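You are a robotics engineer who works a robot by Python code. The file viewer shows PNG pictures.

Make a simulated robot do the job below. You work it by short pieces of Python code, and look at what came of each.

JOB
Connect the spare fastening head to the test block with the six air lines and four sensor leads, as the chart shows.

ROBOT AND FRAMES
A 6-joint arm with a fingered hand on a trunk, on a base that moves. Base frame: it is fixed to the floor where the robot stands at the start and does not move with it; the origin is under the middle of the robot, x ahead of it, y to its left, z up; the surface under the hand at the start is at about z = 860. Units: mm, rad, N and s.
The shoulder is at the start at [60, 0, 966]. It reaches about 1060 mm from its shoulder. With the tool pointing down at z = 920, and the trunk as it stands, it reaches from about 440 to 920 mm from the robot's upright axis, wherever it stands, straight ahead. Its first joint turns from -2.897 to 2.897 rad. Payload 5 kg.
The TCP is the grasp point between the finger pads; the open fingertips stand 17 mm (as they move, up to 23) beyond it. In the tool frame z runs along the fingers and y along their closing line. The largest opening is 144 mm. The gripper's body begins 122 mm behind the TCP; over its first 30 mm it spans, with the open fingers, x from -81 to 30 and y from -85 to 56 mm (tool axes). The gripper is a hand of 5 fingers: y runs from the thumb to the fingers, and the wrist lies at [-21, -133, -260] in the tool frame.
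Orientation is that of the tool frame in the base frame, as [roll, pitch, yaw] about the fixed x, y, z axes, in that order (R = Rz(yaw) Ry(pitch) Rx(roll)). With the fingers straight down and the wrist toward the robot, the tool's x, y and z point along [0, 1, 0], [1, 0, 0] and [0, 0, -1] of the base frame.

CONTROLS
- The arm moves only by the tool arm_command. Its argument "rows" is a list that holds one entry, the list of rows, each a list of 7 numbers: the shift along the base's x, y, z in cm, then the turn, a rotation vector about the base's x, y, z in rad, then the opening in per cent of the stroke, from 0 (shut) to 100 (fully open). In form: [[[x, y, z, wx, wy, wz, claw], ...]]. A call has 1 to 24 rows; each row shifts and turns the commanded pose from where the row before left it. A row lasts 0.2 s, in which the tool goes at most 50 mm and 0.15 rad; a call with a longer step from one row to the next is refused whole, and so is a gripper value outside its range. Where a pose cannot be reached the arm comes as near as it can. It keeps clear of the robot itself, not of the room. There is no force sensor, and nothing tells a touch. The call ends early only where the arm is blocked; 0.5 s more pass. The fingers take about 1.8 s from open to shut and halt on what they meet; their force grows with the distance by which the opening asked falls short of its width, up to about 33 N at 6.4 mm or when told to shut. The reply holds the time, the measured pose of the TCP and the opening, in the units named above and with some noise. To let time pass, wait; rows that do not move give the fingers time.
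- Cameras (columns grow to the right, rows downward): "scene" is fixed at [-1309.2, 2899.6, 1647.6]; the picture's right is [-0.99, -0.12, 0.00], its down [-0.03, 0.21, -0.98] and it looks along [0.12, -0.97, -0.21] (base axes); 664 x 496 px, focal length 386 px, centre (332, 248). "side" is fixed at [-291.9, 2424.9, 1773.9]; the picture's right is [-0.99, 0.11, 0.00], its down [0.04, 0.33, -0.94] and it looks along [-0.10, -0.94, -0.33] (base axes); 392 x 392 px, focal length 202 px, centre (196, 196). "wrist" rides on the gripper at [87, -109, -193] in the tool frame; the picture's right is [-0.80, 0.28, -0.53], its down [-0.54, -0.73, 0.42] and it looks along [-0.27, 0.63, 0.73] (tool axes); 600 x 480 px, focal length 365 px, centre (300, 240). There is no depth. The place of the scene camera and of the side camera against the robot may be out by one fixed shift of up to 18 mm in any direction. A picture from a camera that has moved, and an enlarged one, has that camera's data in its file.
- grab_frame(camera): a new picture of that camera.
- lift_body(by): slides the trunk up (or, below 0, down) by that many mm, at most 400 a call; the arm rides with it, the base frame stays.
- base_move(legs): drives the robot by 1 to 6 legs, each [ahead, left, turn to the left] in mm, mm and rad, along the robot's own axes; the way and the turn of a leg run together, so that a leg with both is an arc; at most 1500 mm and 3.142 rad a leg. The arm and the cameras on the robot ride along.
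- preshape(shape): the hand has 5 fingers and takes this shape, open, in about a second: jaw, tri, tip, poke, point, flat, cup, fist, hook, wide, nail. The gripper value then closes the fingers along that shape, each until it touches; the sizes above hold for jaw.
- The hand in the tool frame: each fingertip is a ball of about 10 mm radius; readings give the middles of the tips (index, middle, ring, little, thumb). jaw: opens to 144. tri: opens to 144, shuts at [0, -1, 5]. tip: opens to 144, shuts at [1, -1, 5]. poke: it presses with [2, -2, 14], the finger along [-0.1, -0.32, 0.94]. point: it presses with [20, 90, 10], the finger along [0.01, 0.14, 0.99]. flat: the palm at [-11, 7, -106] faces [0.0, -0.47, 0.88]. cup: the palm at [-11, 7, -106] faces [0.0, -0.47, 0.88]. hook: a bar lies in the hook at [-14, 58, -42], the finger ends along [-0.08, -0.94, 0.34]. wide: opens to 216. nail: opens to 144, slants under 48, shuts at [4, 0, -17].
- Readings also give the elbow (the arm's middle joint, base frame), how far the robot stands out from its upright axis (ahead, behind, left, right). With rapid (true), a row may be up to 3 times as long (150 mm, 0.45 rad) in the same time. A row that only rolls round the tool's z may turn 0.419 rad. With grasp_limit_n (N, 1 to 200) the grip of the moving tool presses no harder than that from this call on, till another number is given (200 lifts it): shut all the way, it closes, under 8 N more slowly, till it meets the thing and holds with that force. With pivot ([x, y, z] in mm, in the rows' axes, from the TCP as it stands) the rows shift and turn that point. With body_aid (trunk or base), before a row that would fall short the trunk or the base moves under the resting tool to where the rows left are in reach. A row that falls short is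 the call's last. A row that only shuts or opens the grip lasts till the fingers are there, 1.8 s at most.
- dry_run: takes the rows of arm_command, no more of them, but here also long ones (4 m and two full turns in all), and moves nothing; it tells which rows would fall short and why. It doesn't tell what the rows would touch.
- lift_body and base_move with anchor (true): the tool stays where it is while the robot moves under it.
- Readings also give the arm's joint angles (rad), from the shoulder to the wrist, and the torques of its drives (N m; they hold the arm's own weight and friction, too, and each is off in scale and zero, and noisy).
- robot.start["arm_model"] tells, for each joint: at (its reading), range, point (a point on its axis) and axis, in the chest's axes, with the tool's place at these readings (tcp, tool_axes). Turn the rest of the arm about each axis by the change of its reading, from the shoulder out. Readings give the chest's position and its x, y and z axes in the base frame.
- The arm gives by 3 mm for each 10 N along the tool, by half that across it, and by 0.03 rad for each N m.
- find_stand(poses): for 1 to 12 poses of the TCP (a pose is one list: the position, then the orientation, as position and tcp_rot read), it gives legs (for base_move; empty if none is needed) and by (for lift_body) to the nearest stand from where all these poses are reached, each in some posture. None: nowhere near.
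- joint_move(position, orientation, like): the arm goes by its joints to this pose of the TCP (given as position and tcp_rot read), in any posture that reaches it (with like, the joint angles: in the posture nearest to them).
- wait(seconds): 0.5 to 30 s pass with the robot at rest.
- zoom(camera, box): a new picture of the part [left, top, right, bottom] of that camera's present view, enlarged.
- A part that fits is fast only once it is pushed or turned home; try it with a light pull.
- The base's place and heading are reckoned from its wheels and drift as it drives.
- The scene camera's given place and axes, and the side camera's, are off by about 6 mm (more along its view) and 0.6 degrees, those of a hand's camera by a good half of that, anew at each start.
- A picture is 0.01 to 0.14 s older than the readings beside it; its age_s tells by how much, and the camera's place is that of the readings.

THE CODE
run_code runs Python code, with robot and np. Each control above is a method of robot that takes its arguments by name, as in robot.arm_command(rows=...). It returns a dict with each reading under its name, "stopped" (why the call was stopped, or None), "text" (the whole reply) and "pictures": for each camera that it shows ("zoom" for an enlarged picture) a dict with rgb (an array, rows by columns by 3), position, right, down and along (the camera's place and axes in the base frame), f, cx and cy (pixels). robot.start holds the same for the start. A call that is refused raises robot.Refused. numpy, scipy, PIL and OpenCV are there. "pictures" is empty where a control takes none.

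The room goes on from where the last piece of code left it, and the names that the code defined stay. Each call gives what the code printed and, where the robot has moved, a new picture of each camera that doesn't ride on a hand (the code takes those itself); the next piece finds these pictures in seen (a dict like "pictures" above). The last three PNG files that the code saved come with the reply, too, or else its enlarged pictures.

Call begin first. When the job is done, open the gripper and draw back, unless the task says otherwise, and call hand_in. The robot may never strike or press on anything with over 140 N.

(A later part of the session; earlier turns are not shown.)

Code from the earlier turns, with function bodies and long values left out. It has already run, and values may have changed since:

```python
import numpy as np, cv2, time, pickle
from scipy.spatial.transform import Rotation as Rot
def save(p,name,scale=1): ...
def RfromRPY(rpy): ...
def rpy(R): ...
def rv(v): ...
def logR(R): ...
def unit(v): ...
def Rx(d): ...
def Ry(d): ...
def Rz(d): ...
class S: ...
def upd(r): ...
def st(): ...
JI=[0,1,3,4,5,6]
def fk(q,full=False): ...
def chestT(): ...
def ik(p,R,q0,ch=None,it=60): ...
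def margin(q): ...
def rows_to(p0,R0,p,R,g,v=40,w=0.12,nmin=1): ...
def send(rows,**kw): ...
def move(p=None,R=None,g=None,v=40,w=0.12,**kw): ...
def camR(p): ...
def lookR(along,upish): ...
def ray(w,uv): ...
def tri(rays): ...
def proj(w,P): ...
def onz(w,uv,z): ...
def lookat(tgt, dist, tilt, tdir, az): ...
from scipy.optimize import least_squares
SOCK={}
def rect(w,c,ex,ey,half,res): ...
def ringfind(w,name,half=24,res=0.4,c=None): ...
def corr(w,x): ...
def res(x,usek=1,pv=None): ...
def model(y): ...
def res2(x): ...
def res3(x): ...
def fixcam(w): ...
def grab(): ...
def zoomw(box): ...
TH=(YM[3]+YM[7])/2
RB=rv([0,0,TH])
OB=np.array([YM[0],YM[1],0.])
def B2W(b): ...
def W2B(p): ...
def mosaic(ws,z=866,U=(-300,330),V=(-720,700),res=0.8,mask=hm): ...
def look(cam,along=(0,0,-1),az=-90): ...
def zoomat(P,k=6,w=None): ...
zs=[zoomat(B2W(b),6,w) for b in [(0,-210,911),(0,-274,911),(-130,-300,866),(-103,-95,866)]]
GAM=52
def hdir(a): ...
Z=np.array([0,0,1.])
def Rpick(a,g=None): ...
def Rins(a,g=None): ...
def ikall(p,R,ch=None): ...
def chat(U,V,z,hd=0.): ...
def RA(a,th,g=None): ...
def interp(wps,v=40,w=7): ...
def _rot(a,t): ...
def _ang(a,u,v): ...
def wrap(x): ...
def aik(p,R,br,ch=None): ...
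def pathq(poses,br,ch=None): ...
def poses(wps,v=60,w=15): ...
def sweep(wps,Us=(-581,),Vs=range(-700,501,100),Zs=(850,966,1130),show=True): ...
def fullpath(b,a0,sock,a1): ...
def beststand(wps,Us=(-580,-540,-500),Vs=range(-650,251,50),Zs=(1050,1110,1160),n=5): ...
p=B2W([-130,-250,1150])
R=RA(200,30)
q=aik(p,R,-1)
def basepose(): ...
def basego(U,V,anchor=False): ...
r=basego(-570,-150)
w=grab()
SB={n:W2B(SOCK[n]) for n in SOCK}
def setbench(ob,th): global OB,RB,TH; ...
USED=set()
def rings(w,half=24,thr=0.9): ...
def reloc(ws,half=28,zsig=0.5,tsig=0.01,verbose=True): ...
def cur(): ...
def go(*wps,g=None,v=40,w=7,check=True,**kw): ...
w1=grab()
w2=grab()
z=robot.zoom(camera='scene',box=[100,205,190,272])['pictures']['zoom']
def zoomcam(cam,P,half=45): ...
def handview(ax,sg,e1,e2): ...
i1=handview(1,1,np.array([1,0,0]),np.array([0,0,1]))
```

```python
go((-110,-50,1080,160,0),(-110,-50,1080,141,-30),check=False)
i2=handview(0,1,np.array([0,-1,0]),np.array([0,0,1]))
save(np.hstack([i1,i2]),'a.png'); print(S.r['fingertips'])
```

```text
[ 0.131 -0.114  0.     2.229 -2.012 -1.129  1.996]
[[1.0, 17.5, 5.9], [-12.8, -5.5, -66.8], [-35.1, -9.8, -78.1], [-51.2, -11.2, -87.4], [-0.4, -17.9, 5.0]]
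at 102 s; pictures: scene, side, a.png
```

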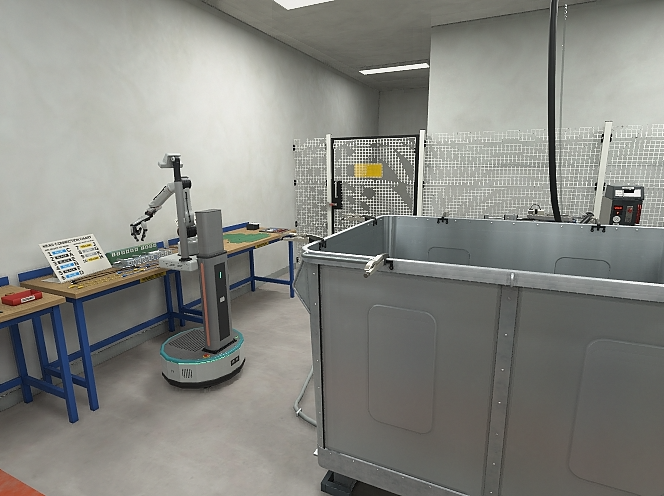

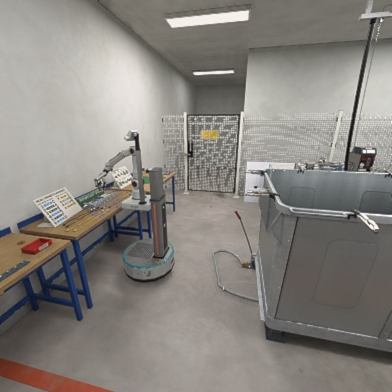

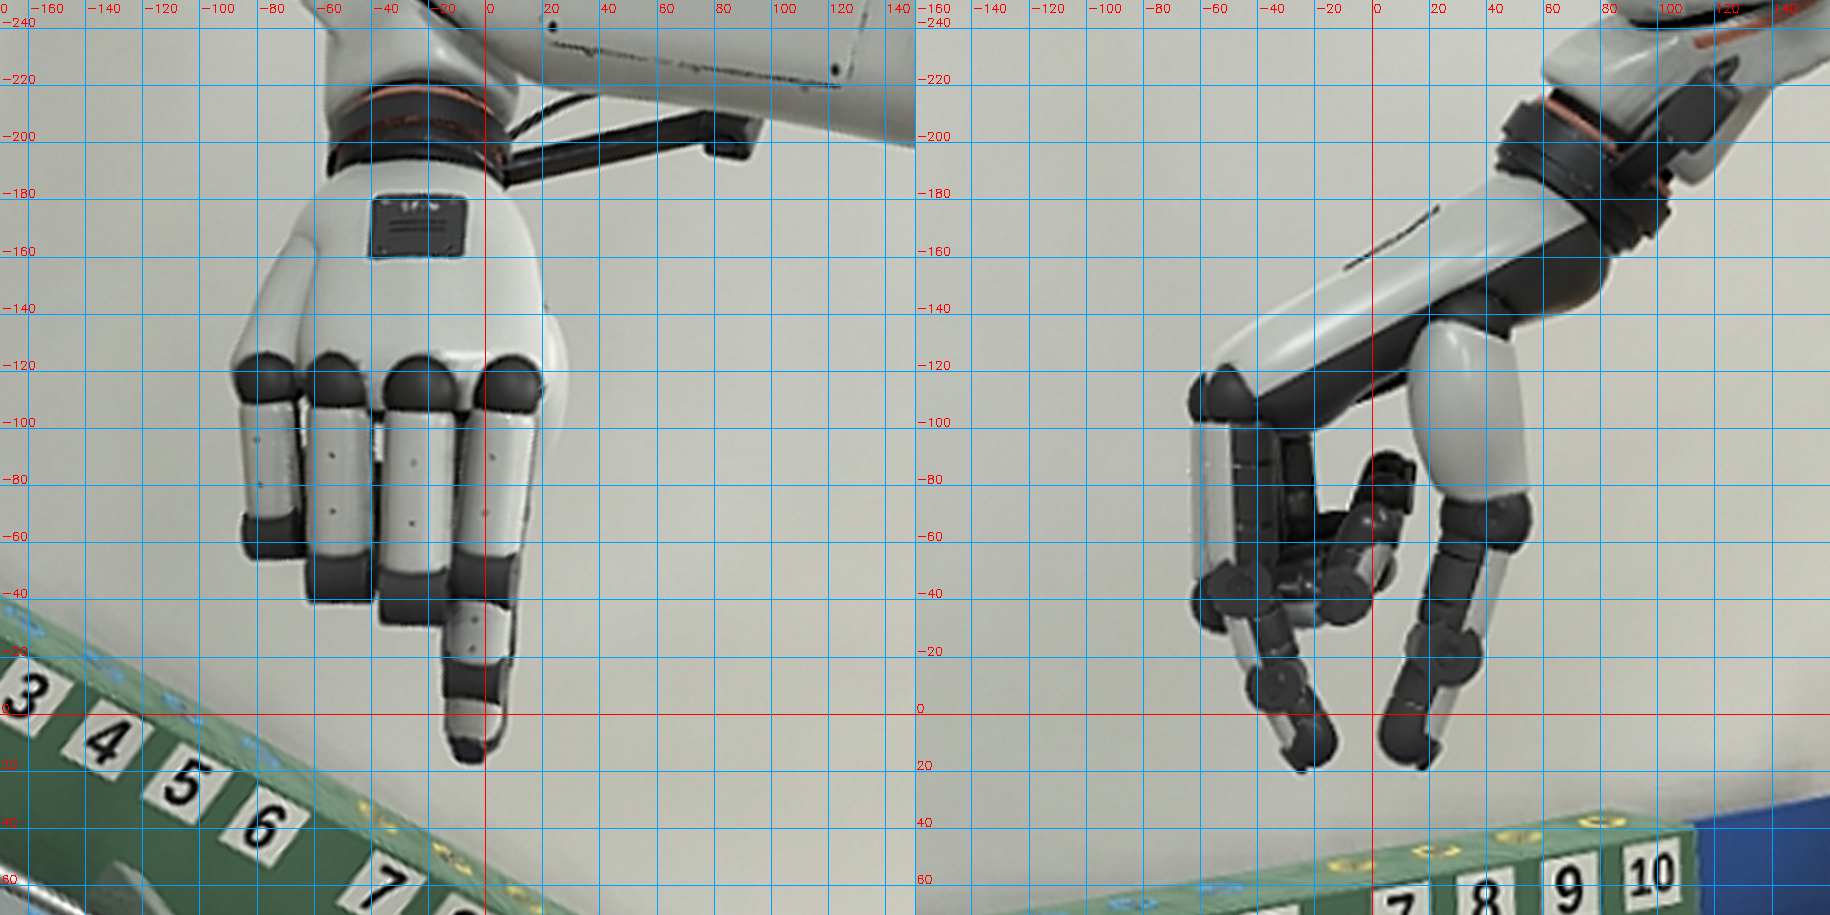

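```python
GAM=56
go((-110,-50,1080,141,0))
wps=[(-76,465,875,90,0),(-76,465,960,90,0),(-90,640,900,90,0)]
print(beststand(wps,Us=(-640,-600),Vs=range(0,601,50),Zs=(1154,),n=8))
print(beststand([(-76,465,875,90,0),(-90,640,900,90,0),(-100,200,1000,190,20),(0,0,1000,215,90),(0,0,930,215,90)],Us=(-640,-600,-560),Vs=range(0,601,50),Zs=(1154,),n=8))
print(beststand(fullpath((-68,165),270,'A',215),Zs=(1154,)))
```

```text
[(np.float64(0.25), -640, 600, 1154), (np.float64(0.23), -640, 250, 1154), (np.float64(0.22), -640, 300, 1154), (np.float64(0.22), -640, 200, 1154), (np.float64(0.21), -640, 550, 1154), (np.float64(0.2), -600, 150, 1154), (np.float64(0.2), -640, 350, 1154), (np.float64(0.19), -640, 500, 1154)]
[(np.float64(0.25), -640, 250, 1154), (np.float64(0.24), -640, 300, 1154), (np.float64(0.14), -600, 250, 1154), (np.float64(0.12), -600, 300, 1154), (np.float64(0.12), -640, 350, 1154), (np.float64(0.11), -600, 350, 1154), (np.float64(0.02), -560, 250, 1154), (np.float64(0.01), -560, 300, 1154)]
[(np.float64(0.39), -540, -50, 1154), (np.float64(0.39), -580, 0, 1154), (np.float64(0.34), -540, 0, 1154), (np.float64(0.31), -500, 0, 1154), (np.float64(0.3), -540, -100, 1154)]
at 103 s; pictures: scene, side
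```

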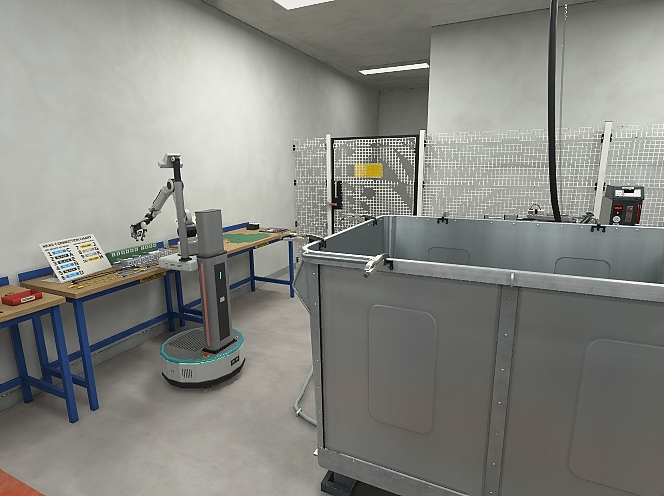

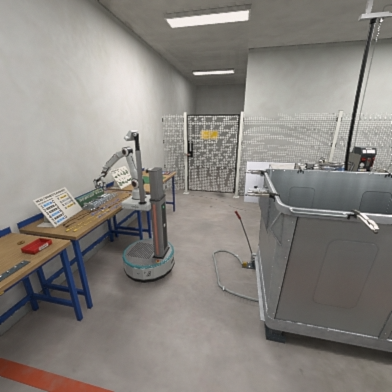

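```python
go((-150,-150,1060,150,0))
basego(-640,250)
go((-120,-130,1030,120,0)); w1=grab(); reloc([w1])
go((-140,300,1000,110,0),(-76,440,940,90,0),g=18); w2=grab(); print(S.err,S.w,S.r['fingertips'])
z=zoomat(B2W([-76,465,868]),4,w2)
save(np.hstack([w1['rgb'],w2['rgb'],z['rgb']]),'a.png')
```

```text
base (array([-636.116,  252.237]), np.float64(0.009339419404986116))
reloc: too few rings 1
(array([-1.251,  1.369, -2.392]), array([ 0.   ,  0.008, -0.   ])) 25.8 [[0.9, 22.7, 5.6], [-11.9, -5.2, -65.8], [-35.1, -9.8, -78.1], [-51.2, -11.2, -87.4], [0.4, -23.6, 3.6]]
at 113 s; pictures: scene, side, a.png
```

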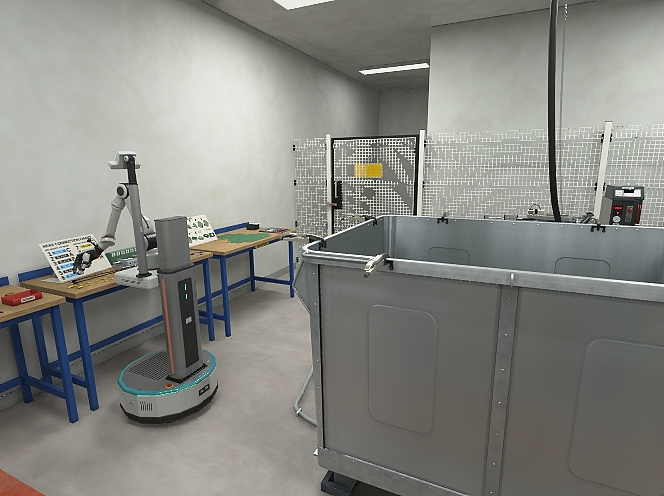

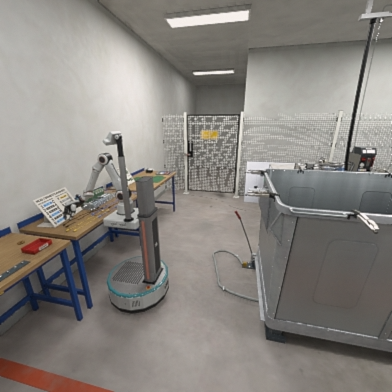

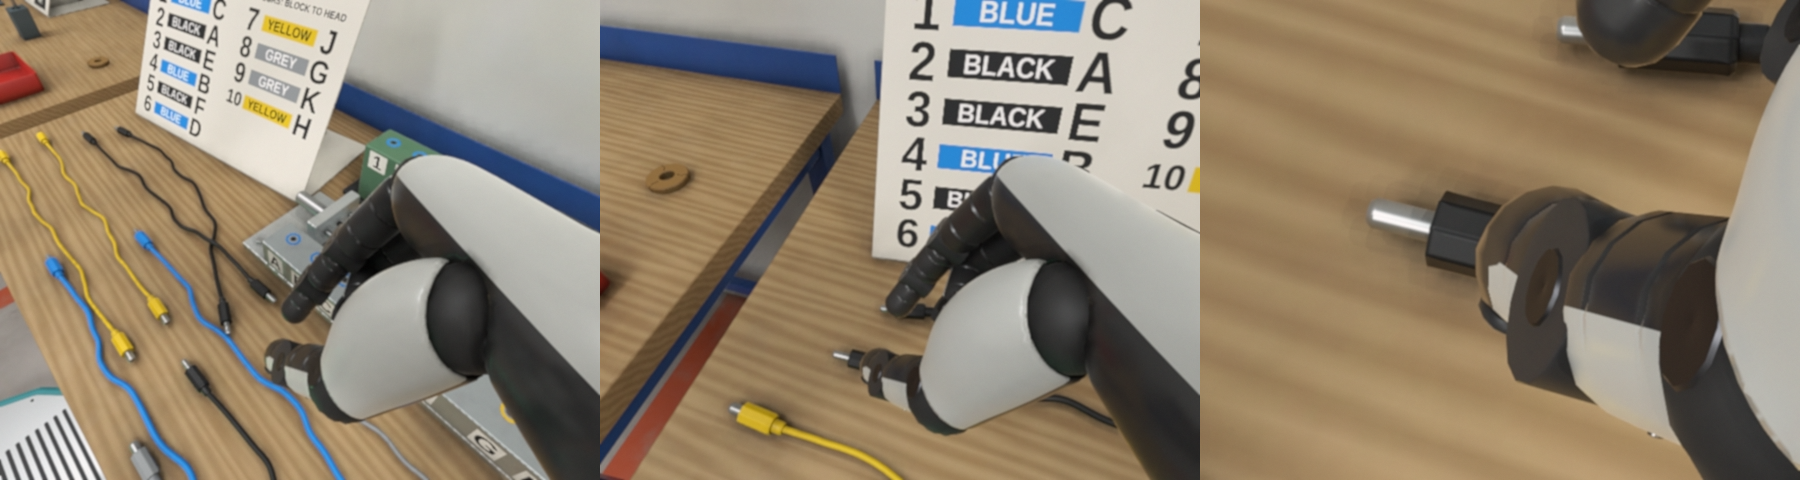

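```python
DIM={'air':dict(rp=3.0,Lp=13.0,rt=2.2,af=14.0,Lb=28.0,ch=0.7,rb=4.7,Lo=8.5,rc=3.0),
     'sen':dict(rp=4.0,Lp=11.0,rt=2.2,af=16.0,Lb=28.0,ch=0.7,rb=4.7,Lo=8.5,rc=2.5)}
def parts(D):
    # plug frame: origin at centre of the body's front face, x toward the pin tip, z 'up'
    def ring(x,r,n=32,ph=0): t=np.arange(n)*2*np.pi/n+ph; return np.c_[np.full(n,x),r*np.cos(t),r*np.sin(t)]
    pin=[ring(0,D['rp'])]+[ring(D['Lp']-D['rt']+D['rt']*np.sin(a),D['rp']-D['rt']+D['rt']*np.cos(a)) for a in np.linspace(0,np.pi/2,6)]
    k=1/np.cos(np.pi/8); r=D['af']/2; c=D['ch']
    body=[ring(x,rr*k,8,np.pi/8) for x,rr in ((0,r-c),(-c,r),(-D['Lb']+c,r),(-D['Lb'],r-c))]
    boot=[ring(-D['Lb'],D['rb']),ring(-D['Lb']-D['Lo']+1.2,D['rb']),ring(-D['Lb']-D['Lo'],D['rb']-1.2)]
    return [np.vstack(pin),np.vstack(body),np.vstack(boot)]
def outline(w,P,R,D,step=4,smin=-99,excl=None):
    ps=parts(D); H=[]
    for X in ps:
        uv=proj(w,P+X@R.T); idx=cv2.convexHull(uv.astype(np.float32),returnPoints=False).ravel(); H.append((uv[idx],X[idx],idx))
    out=[]
    for k,(uv,X,idx) in enumerate(H):
        c=uv.mean(0); L=np.linalg.norm(np.roll(uv,-1,0)-uv,axis=1); cum=np.r_[0,np.cumsum(L)]
        for s_ in np.arange(step/2,cum[-1],step):
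            i=np.searchsorted(cum,s_)-1; j=(i+1)%len(uv); t=(s_-cum[i])/L[i]
            p=uv[i]*(1-t)+uv[j]*t; x=X[i]*(1-t)+X[j]*t; e=(uv[j]-uv[i])/L[i]; n=np.array([e[1],-e[0]])
            if n@(p-c)<0: n=-n
            if x[0]<smin or x[0]<-D['Lb']-D['Lo']+2: continue
            if any(cv2.pointPolygonTest(H[m][0].astype(np.float32),(float(p[0]),float(p[1])),True)>-2 for m in range(3) if m!=k): continue
            if excl is not None and excl(p): continue
            out.append((p,n,x,k,idx[i],idx[j],t))
    return out
def labimg(w,sig=1.0):
    key='lab%.1f'%sig
    if key not in w:
        a=cv2.cvtColor(w['rgb'].astype(np.float32)/255,cv2.COLOR_RGB2Lab)*np.array([0.6,1,1],np.float32); w[key]=cv2.GaussianBlur(a,(0,0),sig)
    return w[key]
def profiles(w,p,n,rng,sig=1.0):
    t=np.arange(-rng-0.5,rng+0.51,0.5); q=(p[:,None]+t[None,:,None]*n[:,None]-0.5).astype(np.float32)
    v=cv2.remap(labimg(w,sig),q[...,0],q[...,1],cv2.INTER_LINEAR,borderMode=cv2.BORDER_REPLICATE)
    return t[1:-1],np.linalg.norm(v[:,2:]-v[:,:-2],axis=2)
def coarse(w,ol,rng=40,rots=(0,)):
    a=labimg(w,2.0); gx=cv2.Sobel(a,cv2.CV_32F,1,0)/8; gy=cv2.Sobel(a,cv2.CV_32F,0,1)/8
    p0=np.array([o[0] for o in ol]); n0=np.array([o[1] for o in ol]); c=p0.mean(0); best=(-1,)
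    d=np.arange(-rng,rng+1,2); DX,DY=np.meshgrid(d,d)
    for a_ in rots:
        M=rv([0,0,a_])[:2,:2]; p=(p0-c)@M.T+c; n=n0@M.T
        x=np.clip((p[:,0,None]+DX.ravel()).astype(int),0,a.shape[1]-1); y=np.clip((p[:,1,None]+DY.ravel()).astype(int),0,a.shape[0]-1)
        g=np.linalg.norm(gx[y,x]*n[:,0,None,None]+gy[y,x]*n[:,1,None,None],axis=2); sc=np.minimum(g,2.5).mean(0); i=sc.argmax()
        if sc[i]>best[0]: best=(sc[i],p+[DX.ravel()[i],DY.ravel()[i]])
    return best
def fitplug(ws,posef,x0,sig,D,smin=-99,excl=None,crng=40,rots=(0,),dimf=None):
    # posef(x,w)->(P,R) ; sig prior sigmas about x0
    x=np.array(x0,float); x0=x.copy(); sig=np.array(sig,float); Df=(lambda x:D) if dimf is None else dimf
    ex=lambda w:(None if excl is None else (lambda p:excl(w,p)))
    if crng:
        T=[]
        for w in ws:
            ol=outline(w,*posef(x,w),Df(x),5,smin,ex(w)); sc,p=coarse(w,ol,crng,rots); T.append((np.array([o[2] for o in ol]),p))
        def f(x):
            e=[]
            for w,(X,p) in zip(ws,T): P,R=posef(x,w); e.append((proj(w,P+X@R.T)-p).ravel()/3)
            return np.r_[np.concatenate(e),(x-x0)/sig]
        x=least_squares(f,x,x_scale=sig).x
    for rng in (6,4,3,2.5):
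        T=[]
        for w in ws:
            ol=outline(w,*posef(x,w),Df(x),3,smin,ex(w)); p=np.array([o[0] for o in ol]); n=np.array([o[1] for o in ol])
            t,g=profiles(w,p,n,rng); i=np.clip(g.argmax(1),1,len(t)-2); j=np.arange(len(i)); a,b,c=g[j,i-1],g[j,i],g[j,i+1]
            ok=(b>=a)&(b>=c)&(b>1.2); dt=t[i]+0.25*(a-c)/np.minimum(a-2*b+c,-1e-6)*ok
            T.append((np.array([o[3:7] for o in ol])[ok],(p+dt[:,None]*n)[ok],n[ok],np.minimum(b[ok]/3,1),ok.mean()))
        def f(x):
            e=[]; ps=parts(Df(x)); off=np.cumsum([0]+[len(p) for p in ps]); A=np.vstack(ps)
            for w,(K,p,n,wt,_) in zip(ws,T):
                k=K[:,0].astype(int); X=A[off[k]+K[:,1].astype(int)]*(1-K[:,3:])+A[off[k]+K[:,2].astype(int)]*K[:,3:]
                P,R=posef(x,w); e.append(((proj(w,P+X@R.T)-p)*n).sum(1)*wt)
            return np.concatenate(e)
        s=least_squares(lambda x:np.r_[np.arcsinh(f(x)/0.7)*0.7,(x-x0)/sig],x,x_scale=sig); x=s.x
    return x,dict(med=float(np.median(np.abs(f(x)))),ok=[round(t[4],2) for t in T],sd=np.sqrt(np.diag(np.linalg.inv(s.jac.T@s.jac))))
def drawol(w,P,R,D,smin=-99,excl=None,im=None):
    im=w['rgb'].astype(np.uint8).copy() if im is None else im
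    for o in outline(w,P,R,D,6,smin,None if excl is None else (lambda p:excl(w,p))): cv2.circle(im,(int(o[0][0]*8-4),int(o[0][1]*8-4)),7,(255,0,0),-1,cv2.LINE_AA,3)
    return im
ZT=860.8
def Rflat(a): h=hdir(a); return np.array([h,np.cross(Z,h),Z]).T
go((-76,410,915,90,0)); w=grab(); za=zoomat(B2W([-76,465,868]),6,w)
go((-40,410,935,120,0)); w=grab(); zb=zoomat(B2W([-76,465,868]),6,w)
pf=lambda x,w:(B2W(x[:3]),Rflat(x[3]))
ims=[]
for z in (za,zb):
    x,info=fitplug([z],pf,[-76,478,ZT+7,90],[10,10,0.01,10],DIM['air'],crng=90,rots=np.radians(np.arange(-10,11,2))); print(x,info); ims.append(drawol(z,*pf(x,z),DIM['air']))
save(np.hstack(ims),'a.png',1.5)
```

```text
[-77.56  480.373 867.8    91.648] {'med': 0.5125379872485927, 'ok': [np.float64(0.58)], 'sd': array([0.022, 0.059, 0.01 , 0.082])}
[-77.696 478.847 867.8    94.853] {'med': 0.6933085681644996, 'ok': [np.float64(0.4)], 'sd': array([0.03 , 0.064, 0.01 , 0.108])}
at 115 s; pictures: scene, side, a.png
```

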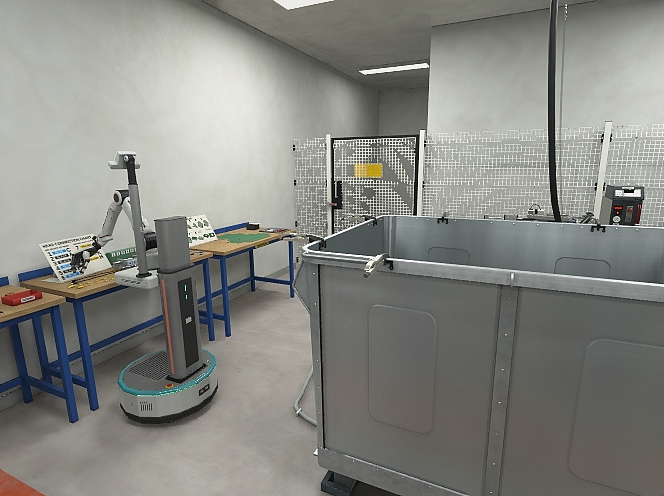

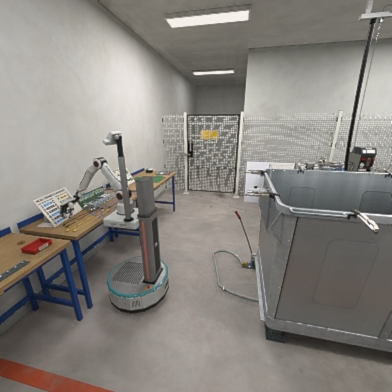

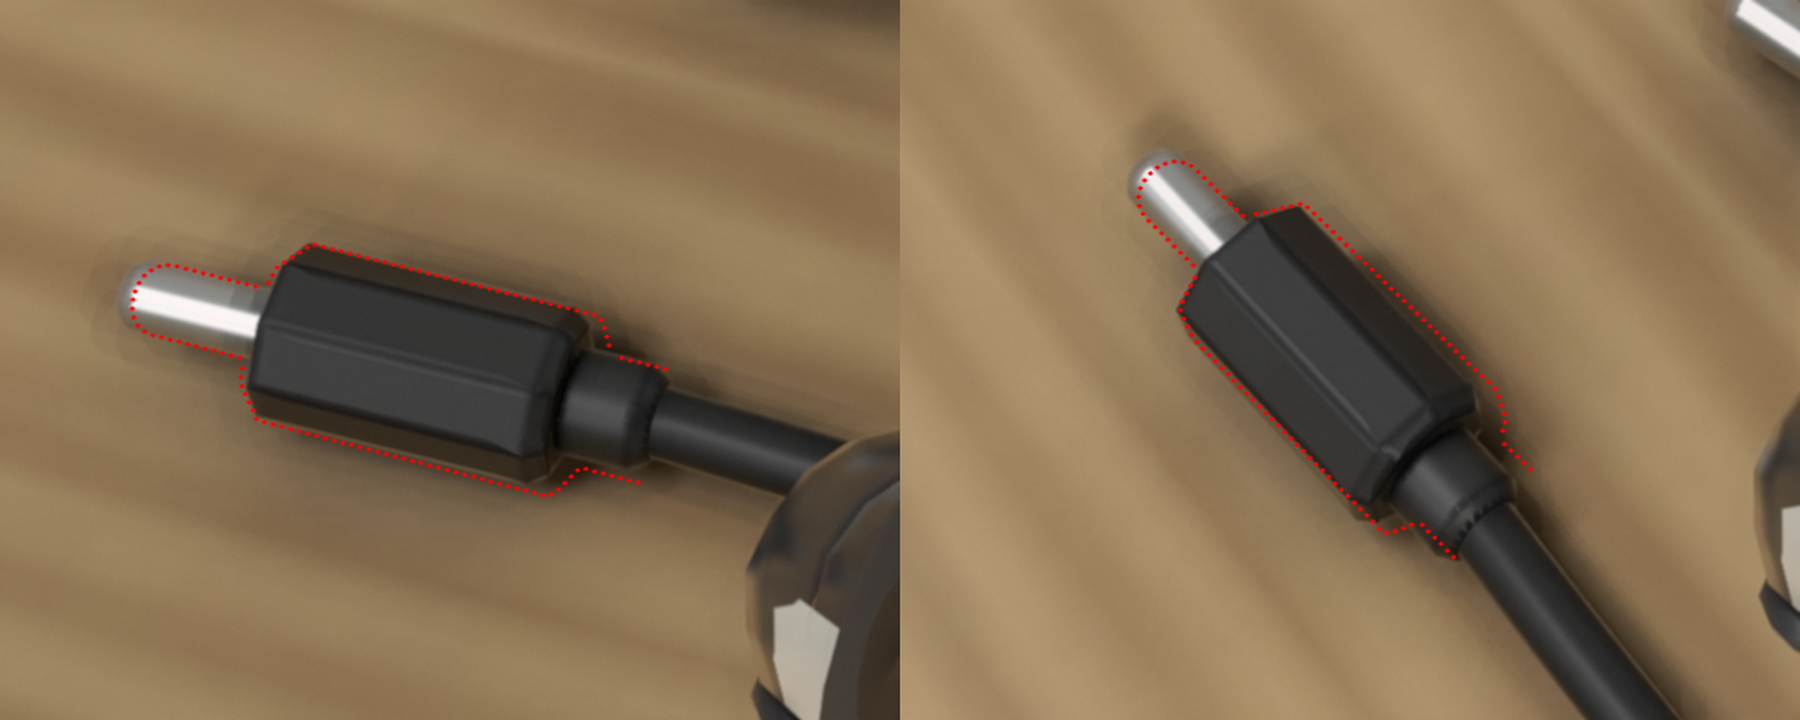

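```python
keys=['rp','Lp','rt','af','Lb','ch','rb']
ims=[]
for z,b in ((za,[-77.5,480,ZT+6.5,92]),(zb,[-77.5,479,ZT+6.5,92])):
    D0=dict(DIM['air'],Lp=14,Lb=26,af=13,rb=4.5,Lo=8,rt=2.6)
    df=lambda x:dict(D0,**dict(zip(keys,x[4:])))
    x,info=fitplug([z],pf,b+[D0[k] for k in keys],[10,10,0.01,10]+[0.001]*7,D0,crng=30,rots=np.radians(np.arange(-4,5,1)),dimf=df)
    x,info=fitplug([z],pf,x,[10,10,0.01,10]+[0.5]*7,D0,crng=0,dimf=df); print(x,info['med'],info['ok']); ims.append(drawol(z,*pf(x,z),df(x)))
z=zs[2]
x,info=fitplug([z],pf,[-131,-310,ZT+6.5,270]+[D0[k] for k in keys],[10,10,0.01,10]+[0.001]*7,D0,crng=60,rots=np.radians(np.arange(-6,7,1)),dimf=df)
x,info=fitplug([z],pf,x,[10,10,0.01,10]+[0.5]*7,D0,crng=0,dimf=df); print(x,info['med'],info['ok']); ims.append(drawol(z,*pf(x,z),df(x)))
save(np.hstack(ims),'a.png')
```

```text
[-77.194 480.109 867.301  92.284   2.989  13.805   2.513  14.035  25.462   0.292   4.555] 0.22536430480681127 [np.float64(0.86)]
[-77.612 479.144 867.3    92.983   2.626  14.136   2.574  13.026  26.314   0.388   4.397] 0.3277675729129049 [np.float64(0.81)]
[-130.359 -308.836  867.3    269.593    3.28    13.79     2.747   13.475   26.53     0.95     4.869] 0.19296023054036232 [np.float64(0.8)]
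at 115 s; pictures: a.png
```

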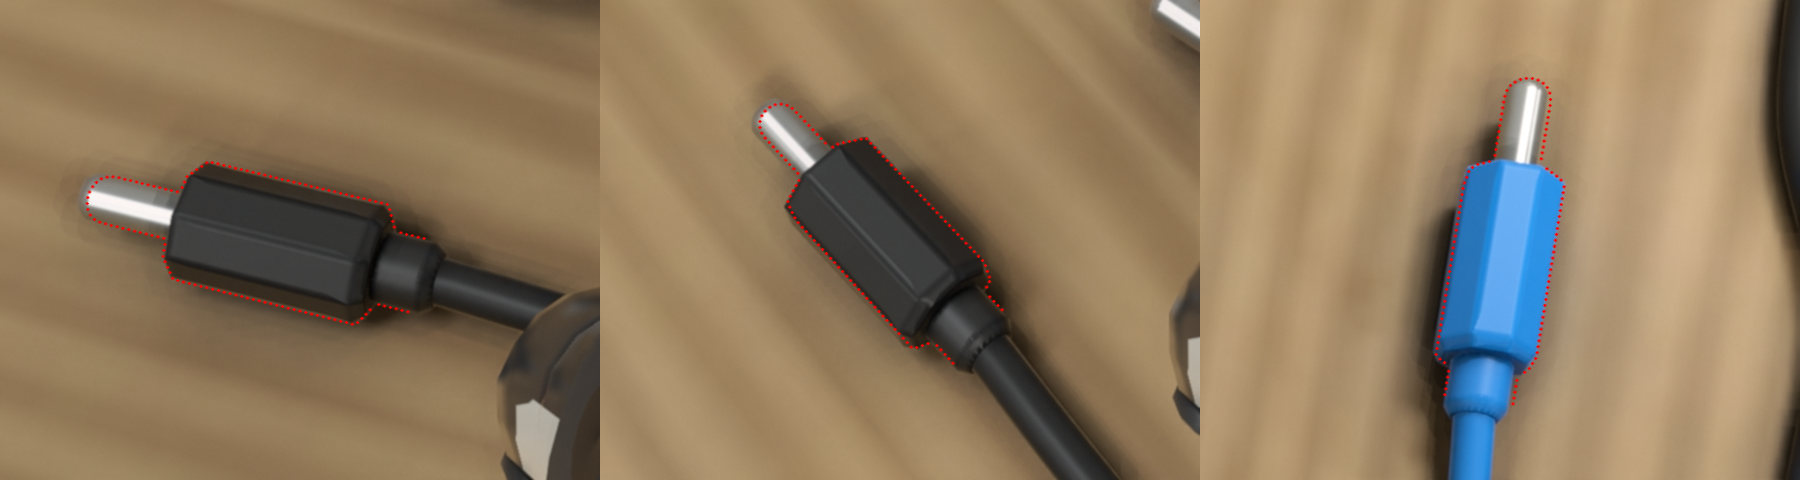

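```python
DIM['air'].update(rp=3.0,Lp=14,rt=2.8,af=13.2,Lb=26,ch=0.6,rb=4.5,Lo=8)
BALL=np.array([0.8,0,4.8])
def tpose():
    w=grab(); S.tp,S.tR=w['tp'],w['tR']; return w
def step(dp=(0,0,0),dw=(0,0,0),n=1,**kw):
    return send([[*(np.array(dp,float)/10/n),*(np.array(dw,float)/n),S.g]]*n,**kw)
def fine(p,R,tol=0.3,atol=0.004,it=4,verbose=False):
    for k in range(it+1):
        tpose(); dp=p-S.tp; dw=logR(R@S.tR.T)
        if verbose: print('  fine',RB.T@dp,dw*1000)
        if (np.linalg.norm(dp)<tol and np.linalg.norm(dw)<atol) or k==it: break
        step(dp,dw,n=int(max(1,np.ceil(np.linalg.norm(dp)/30),np.ceil(np.linalg.norm(dw)/0.1))))
    return RB.T@dp,dw
pl=np.array([-77.4,479.7,ZT+6.6,92.3]); SG=15
R=RA(pl[3],0); pb=B2W(pl[:3])-SG*hdir(pl[3]); ptcp=pb-R@BALL
go((*W2B(ptcp)[:2],905,pl[3],0))
print(fine(np.r_[ptcp[:2],905],R,verbose=True))
for d in [(0,0,0),(0,0,-1),(0,0,-1),(0,0,1),(0.5,0,0),(0.5,0,0),(-1,0,0),(0,0,0)]:
    p0=S.tp; R0=S.tR; step(d); tpose(); print(d,S.tp-p0,logR(S.tR@R0.T)*1000,S.p-S.tp,S.r['time_s'])
```

```text
fine [ 1.319 -1.27  -1.912] [0.434 5.38  0.117]
  fine [-1.406 -1.364  1.079] [ 0.354 -3.2    0.146]
  fine [0.743 1.445 0.724] [-0.621  3.319  0.771]
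  fine [-0.085 -0.856  0.669] [0.528 2.962 0.318]
  fine [-1.027  0.152 -1.009] [ 2.702 -6.744 -1.4  ]
(array([-1.027,  0.152, -1.009]), array([ 0.003, -0.007, -0.001]))
(0, 0, 0) [ 0.072 -0.186 -0.016] [-0.028  0.141 -0.702] [ 1.218 -0.888 -0.093] 118.9
(0, 0, -1) [ 0.629 -0.925 -0.719] [ 1.225 -1.561 -0.714] [-0.511 -0.163  0.826] 119.5
(0, 0, -1) [ 0.171  0.001 -0.721] [-1.795  0.141 -0.208] [-0.382 -0.663 -0.454] 120.0
(0, 0, 1) [-1.148  1.229  1.075] [0.121 0.218 0.905] [ 0.366  0.808 -0.429] 120.5
(0.5, 0, 0) [-0.029  0.01  -0.016] [ 0.115  0.141 -0.126] [ 0.295  0.698 -0.513] 120.8
(0.5, 0, 0) [ 2.325 -1.149  0.305] [ 1.206  0.857 -1.764] [-0.73   0.247 -0.119] 121.2
(-1, 0, 0) [-2.03   1.242 -1.217] [-0.406  0.141  0.237] [ 0.5   -0.895  0.698] 121.7
(0, 0, 0) [0.    0.029 0.   ] [ 0.17  -0.    -0.056] [ 0.5   -0.924  0.798] 122.0
at 122 s; pictures: scene, side
```

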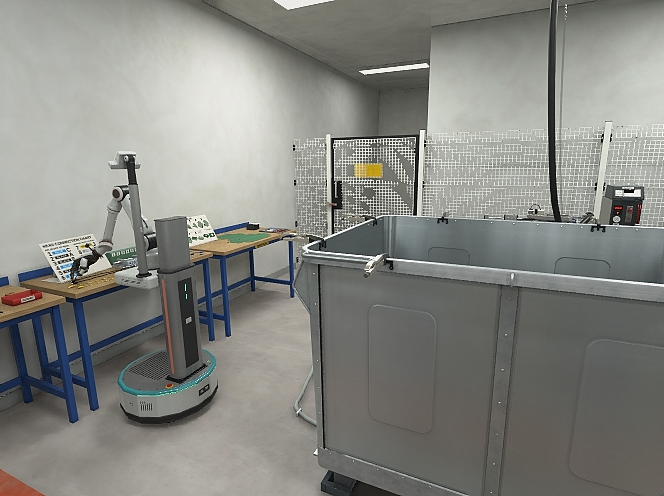

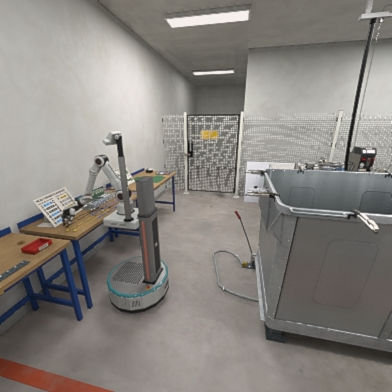

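```python
step(RB@[0,-45,0],n=2)
x=pl.copy()
for d in [(0,0,0),(0,0,-1),(0,0,-1),(0,0,1),(0.5,0,0),(0.5,0,0),(-1,0,0),(0,0,0),(0,1,0),(0,1,0),(0,-2,0),(0,0,0)]:
    p0=S.tp; step(d); w=tpose(); z=zoomat(B2W(pl[:3])-6*hdir(90),6,w)
    x,info=fitplug([z],pf,x,[10,10,0.01,10],DIM['air'],smin=-14,crng=24)
    print(d,'rep move',S.tp-p0,'plug',x,'in tool',S.tR.T@(B2W(x[:3])-S.tp),z['position']-w['position'])
save(drawol(z,*pf(x,z),DIM['air'],-14),'a.png')
```

```text
(0, 0, 0) rep move [-15.632 -43.259   0.804] plug [-77.97  479.035 867.401  92.117] in tool [31.496  1.4   67.211] [0. 0. 0.]
(0, 0, -1) rep move [ 0.402  0.906 -2.124] plug [-78.564 479.332 867.401  92.423] in tool [32.185  0.845 65.05 ] [0. 0. 0.]
(0, 0, -1) rep move [ 1.489 -0.425  1.73 ] plug [-75.645 480.502 867.401  92.967] in tool [32.009  2.111 67.099] [0. 0. 0.]
(0, 0, 1) rep move [-1.395  0.472 -0.6  ] plug [-78.007 479.702 867.402  92.213] in tool [31.715  1.068 66.179] [0. 0. 0.]
(0.5, 0, 0) rep move [-0.202 -0.266 -1.878] plug [-79.432 478.504 867.402  92.426] in tool [32.086 -0.072 64.153] [0. 0. 0.]
(0.5, 0, 0) rep move [-0.071  0.095  0.116] plug [-79.495 478.565 867.403  92.462] in tool [32.017 -0.039 64.245] [0. 0. 0.]
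(-1, 0, 0) rep move [ 0.    -0.021 -0.   ] plug [-79.484 479.229 867.404  92.443] in tool [32.585 -0.018 64.624] [0. 0. 0.]
(0, 0, 0) rep move [0. 0. 0.] plug [-79.469 479.207 867.405  92.481] in tool [32.566 -0.004 64.61 ] [0. 0. 0.]
(0, 1, 0) rep move [1.164 0.803 2.151] plug [-77.107 479.603 867.405  91.901] in tool [30.663  1.357 65.969] [0. 0. 0.]
(0, 1, 0) rep move [0.014 0.022 0.008] plug [-77.132 479.626 867.405  91.894] in tool [30.651  1.326 65.978] [0. 0. 0.]
(0, -2, 0) rep move [ 0.154 -1.233 -0.428] plug [-77.326 479.03  867.406  92.159] in tool [31.422  0.61  65.894] [0. 0. 0.]
(0, 0, 0) rep move [-0.     0.003 -0.   ] plug [-77.39  479.703 867.406  92.155] in tool [31.984  0.58  66.267] [0. 0. 0.]
at 128 s; pictures: scene, side, a.png
```

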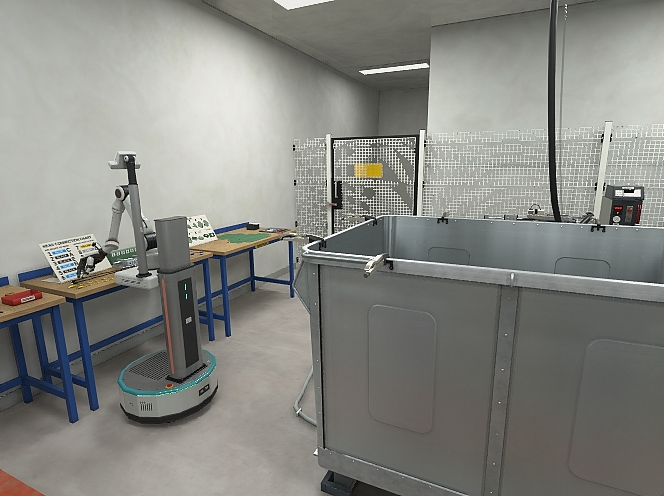

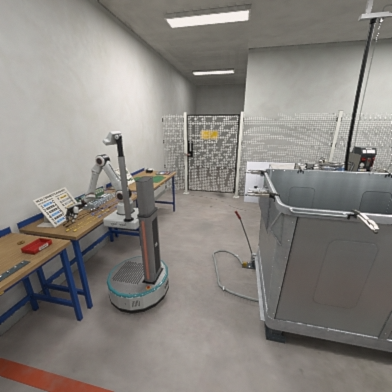

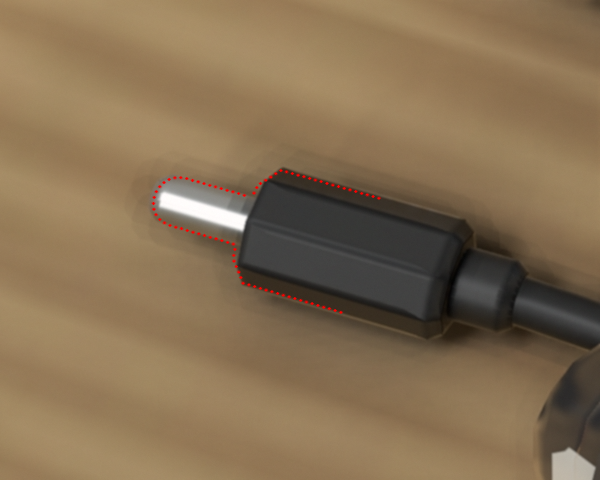

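```python
def avg(n=6):
    P=[];Rs=[];F=[];T=[]
    for k in range(n):
        step(); P.append(S.p); Rs.append(S.R); F.append(S.r['fingertips']); T.append(S.tq)
    S.p=np.mean(P,0); S.R=Rot.from_matrix(Rs).mean().as_matrix(); S.ft=np.mean(F,0); S.tq=np.mean(T,0); return S.p
def fine(p,R,tol=0.7,atol=0.006,it=2,n=6,verbose=False):
    for k in range(it+1):
        avg(n); dp=p-S.p; dw=logR(R@S.R.T)
        if verbose: print('  fine',RB.T@dp,dw*1000)
        if (np.linalg.norm(dp)<tol and np.linalg.norm(dw)<atol) or k==it: break
        step(dp,dw,n=int(max(1,np.ceil(np.linalg.norm(dp)/30),np.ceil(np.linalg.norm(dw)/0.1))))
    return RB.T@dp,dw
pl=np.array([-77.8,479.4,ZT+6.6,92.3]); R=RA(pl[3],0); pb=B2W(pl[:3])-SG*hdir(pl[3]); ptcp=pb-R@BALL
fine(np.r_[ptcp[:2],900],R,verbose=True)
step((0,0,-14),n=2)
ims=[]
for k in range(7):
    avg(5); z=zoomw([230,280,330,360]); ims.append(z['rgb']); print(k,W2B(S.p),S.ft[0],S.ft[4],S.tq[[1,3]])
    if k<6: step((0,0,-2))
save(np.vstack([np.hstack([ims[0],ims[2],ims[3]]),np.hstack(ims[4:7])]),'a.png')
```

```text
fine [-2.109 45.743 -5.4  ] [ 1.471 -7.014  0.364]
  fine [1.873 1.05  1.917] [1.288 1.141 1.416]
  fine [ 0.543 -0.633  1.383] [1.713 3.177 1.147]
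0 [-76.789 462.711 887.108] [ 0.9 22.7  5.6] [  0.4 -23.6   3.6] [-32.276 -10.102]
1 [-75.957 463.373 884.808] [ 0.9 22.7  5.6] [  0.4 -23.6   3.6] [-32.394  -9.694]
2 [-76.114 462.032 883.508] [ 0.9 22.7  5.6] [  0.4 -23.6   3.6] [-32.422 -10.082]
3 [-75.66  462.186 881.748] [ 0.9 22.7  5.6] [  0.4 -23.6   3.6] [-32.638  -9.89 ]
4 [-75.698 462.173 879.428] [ 0.9 22.7  5.6] [  0.4 -23.6   3.6] [-33.006  -9.918]
5 [-75.684 462.009 878.728] [ 0.9 22.7  5.6] [  0.4 -23.6   3.6] [-30.576  -9.338]
6 [-75.295 462.605 878.328] [ 0.9 22.7  5.6] [  0.52 -24.34   4.32] [-27.75   -7.926]
at 151 s; pictures: scene, side, a.png
```

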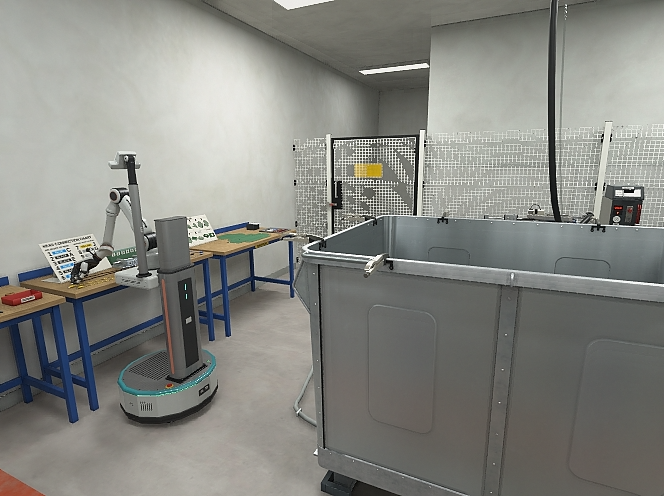

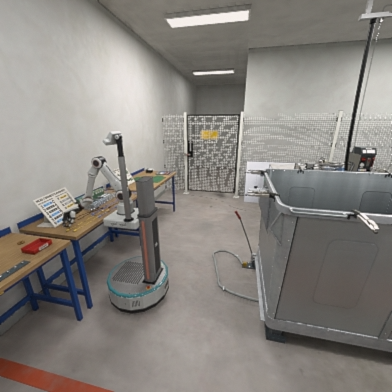

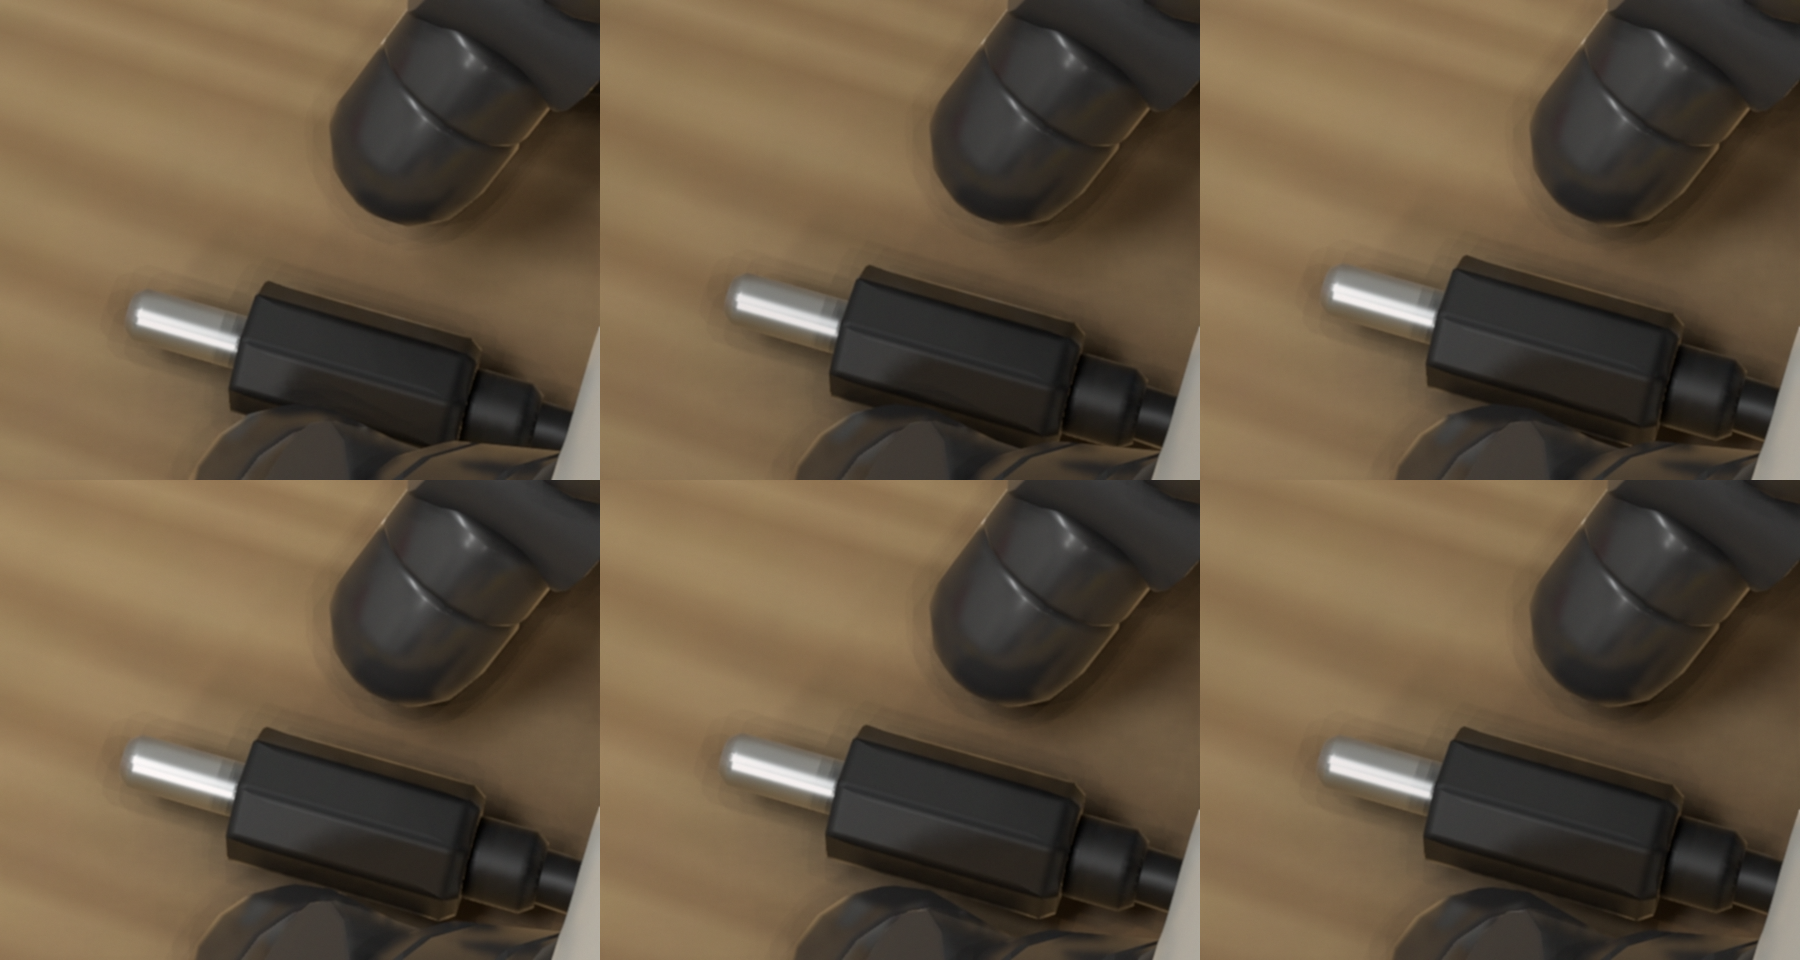

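```python
step(RB@[-1.0,0,2.0]); avg(3); print(W2B(S.p),S.tq[[1,3]])
S.g=0; step(); step(); avg(3); print(S.w,S.ft[0],S.ft[4],W2B(S.p),S.tq[[1,3]])
BOX=[225,285,325,365]
z1=zoomw(BOX)
step((0,0,30),n=4); avg(3); print(S.w,S.ft[0],S.ft[4],W2B(S.p),S.tq[[1,3]])
z2=zoomw(BOX); z3=zoomcam('scene',S.p,22)
save(np.hstack([z1['rgb'],z2['rgb'],cv2.resize(z3['rgb'],(640,480))]),'a.png')
```

```text
[-75.225 461.735 877.975] [-29.217  -8.577]
4.6 [ 1.2 11.9  5.3] [  0.8 -16.    4.2] [-75.026 461.873 876.708] [-30.077  -8.91 ]
0.0 [3.067 5.867 6.133] [-1.  -8.   3.4] [-77.559 462.492 907.408] [-31.287 -10.74 ]
at 159 s; pictures: scene, side, a.png
```

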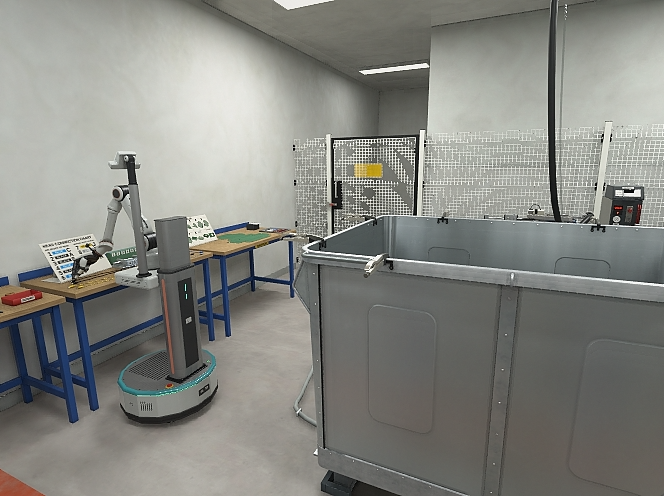

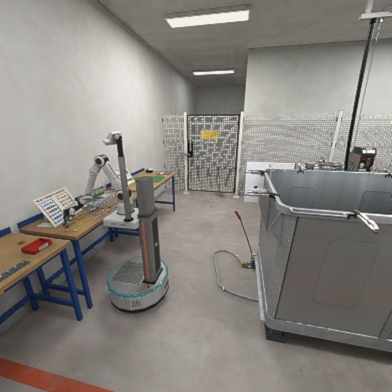

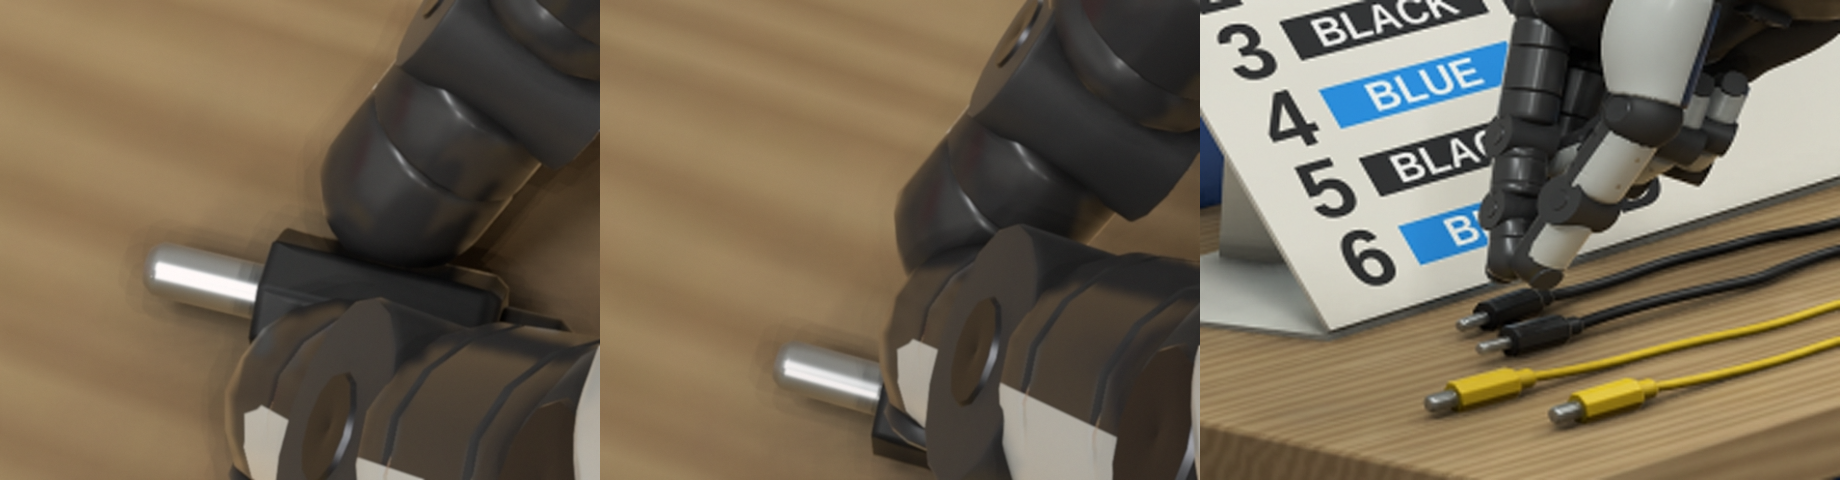

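```python
go((-130,440,1060,90,0))
upd(robot.preshape(shape='nail')); S.g=17; step(); step()
go((-130,440,1060,130,-10))
ims=[]
for g in (17,9):
    S.g=g; step(); step(); print(S.w,S.r['fingertips'])
    ims.append(handview(0,1,np.array([0,-1,0]),np.array([0,0,1]))[440:,230:700])
    zz=zoomw([220,250,370,370]); ims.append(cv2.resize(zz['rgb'],(594,ims[-1].shape[0])))
save(np.vstack([np.hstack(ims[:2]),np.hstack(ims[2:])]),'a.png',1.4); print(cur())
```

```text
25.9 [[4.6, 22.6, -16.2], [-12.2, -5.9, -66.8], [-36.8, -9.2, -79.6], [-52.0, -12.0, -88.2], [2.9, -23.7, -18.3]]
[-0.     0.076  0.     2.153 -1.778 -1.059  1.769]
11.6 [[4.5, 17.6, -17.1], [-12.5, -5.1, -67.0], [-34.9, -10.6, -79.3], [-51.8, -12.0, -88.4], [2.0, -18.7, -18.3]]
[-0.002  0.073  0.     2.156 -1.779 -1.057  1.771]
[-131.136  441.131 1058.408  147.908   22.554]
at 171 s; pictures: scene, side, a.png
```

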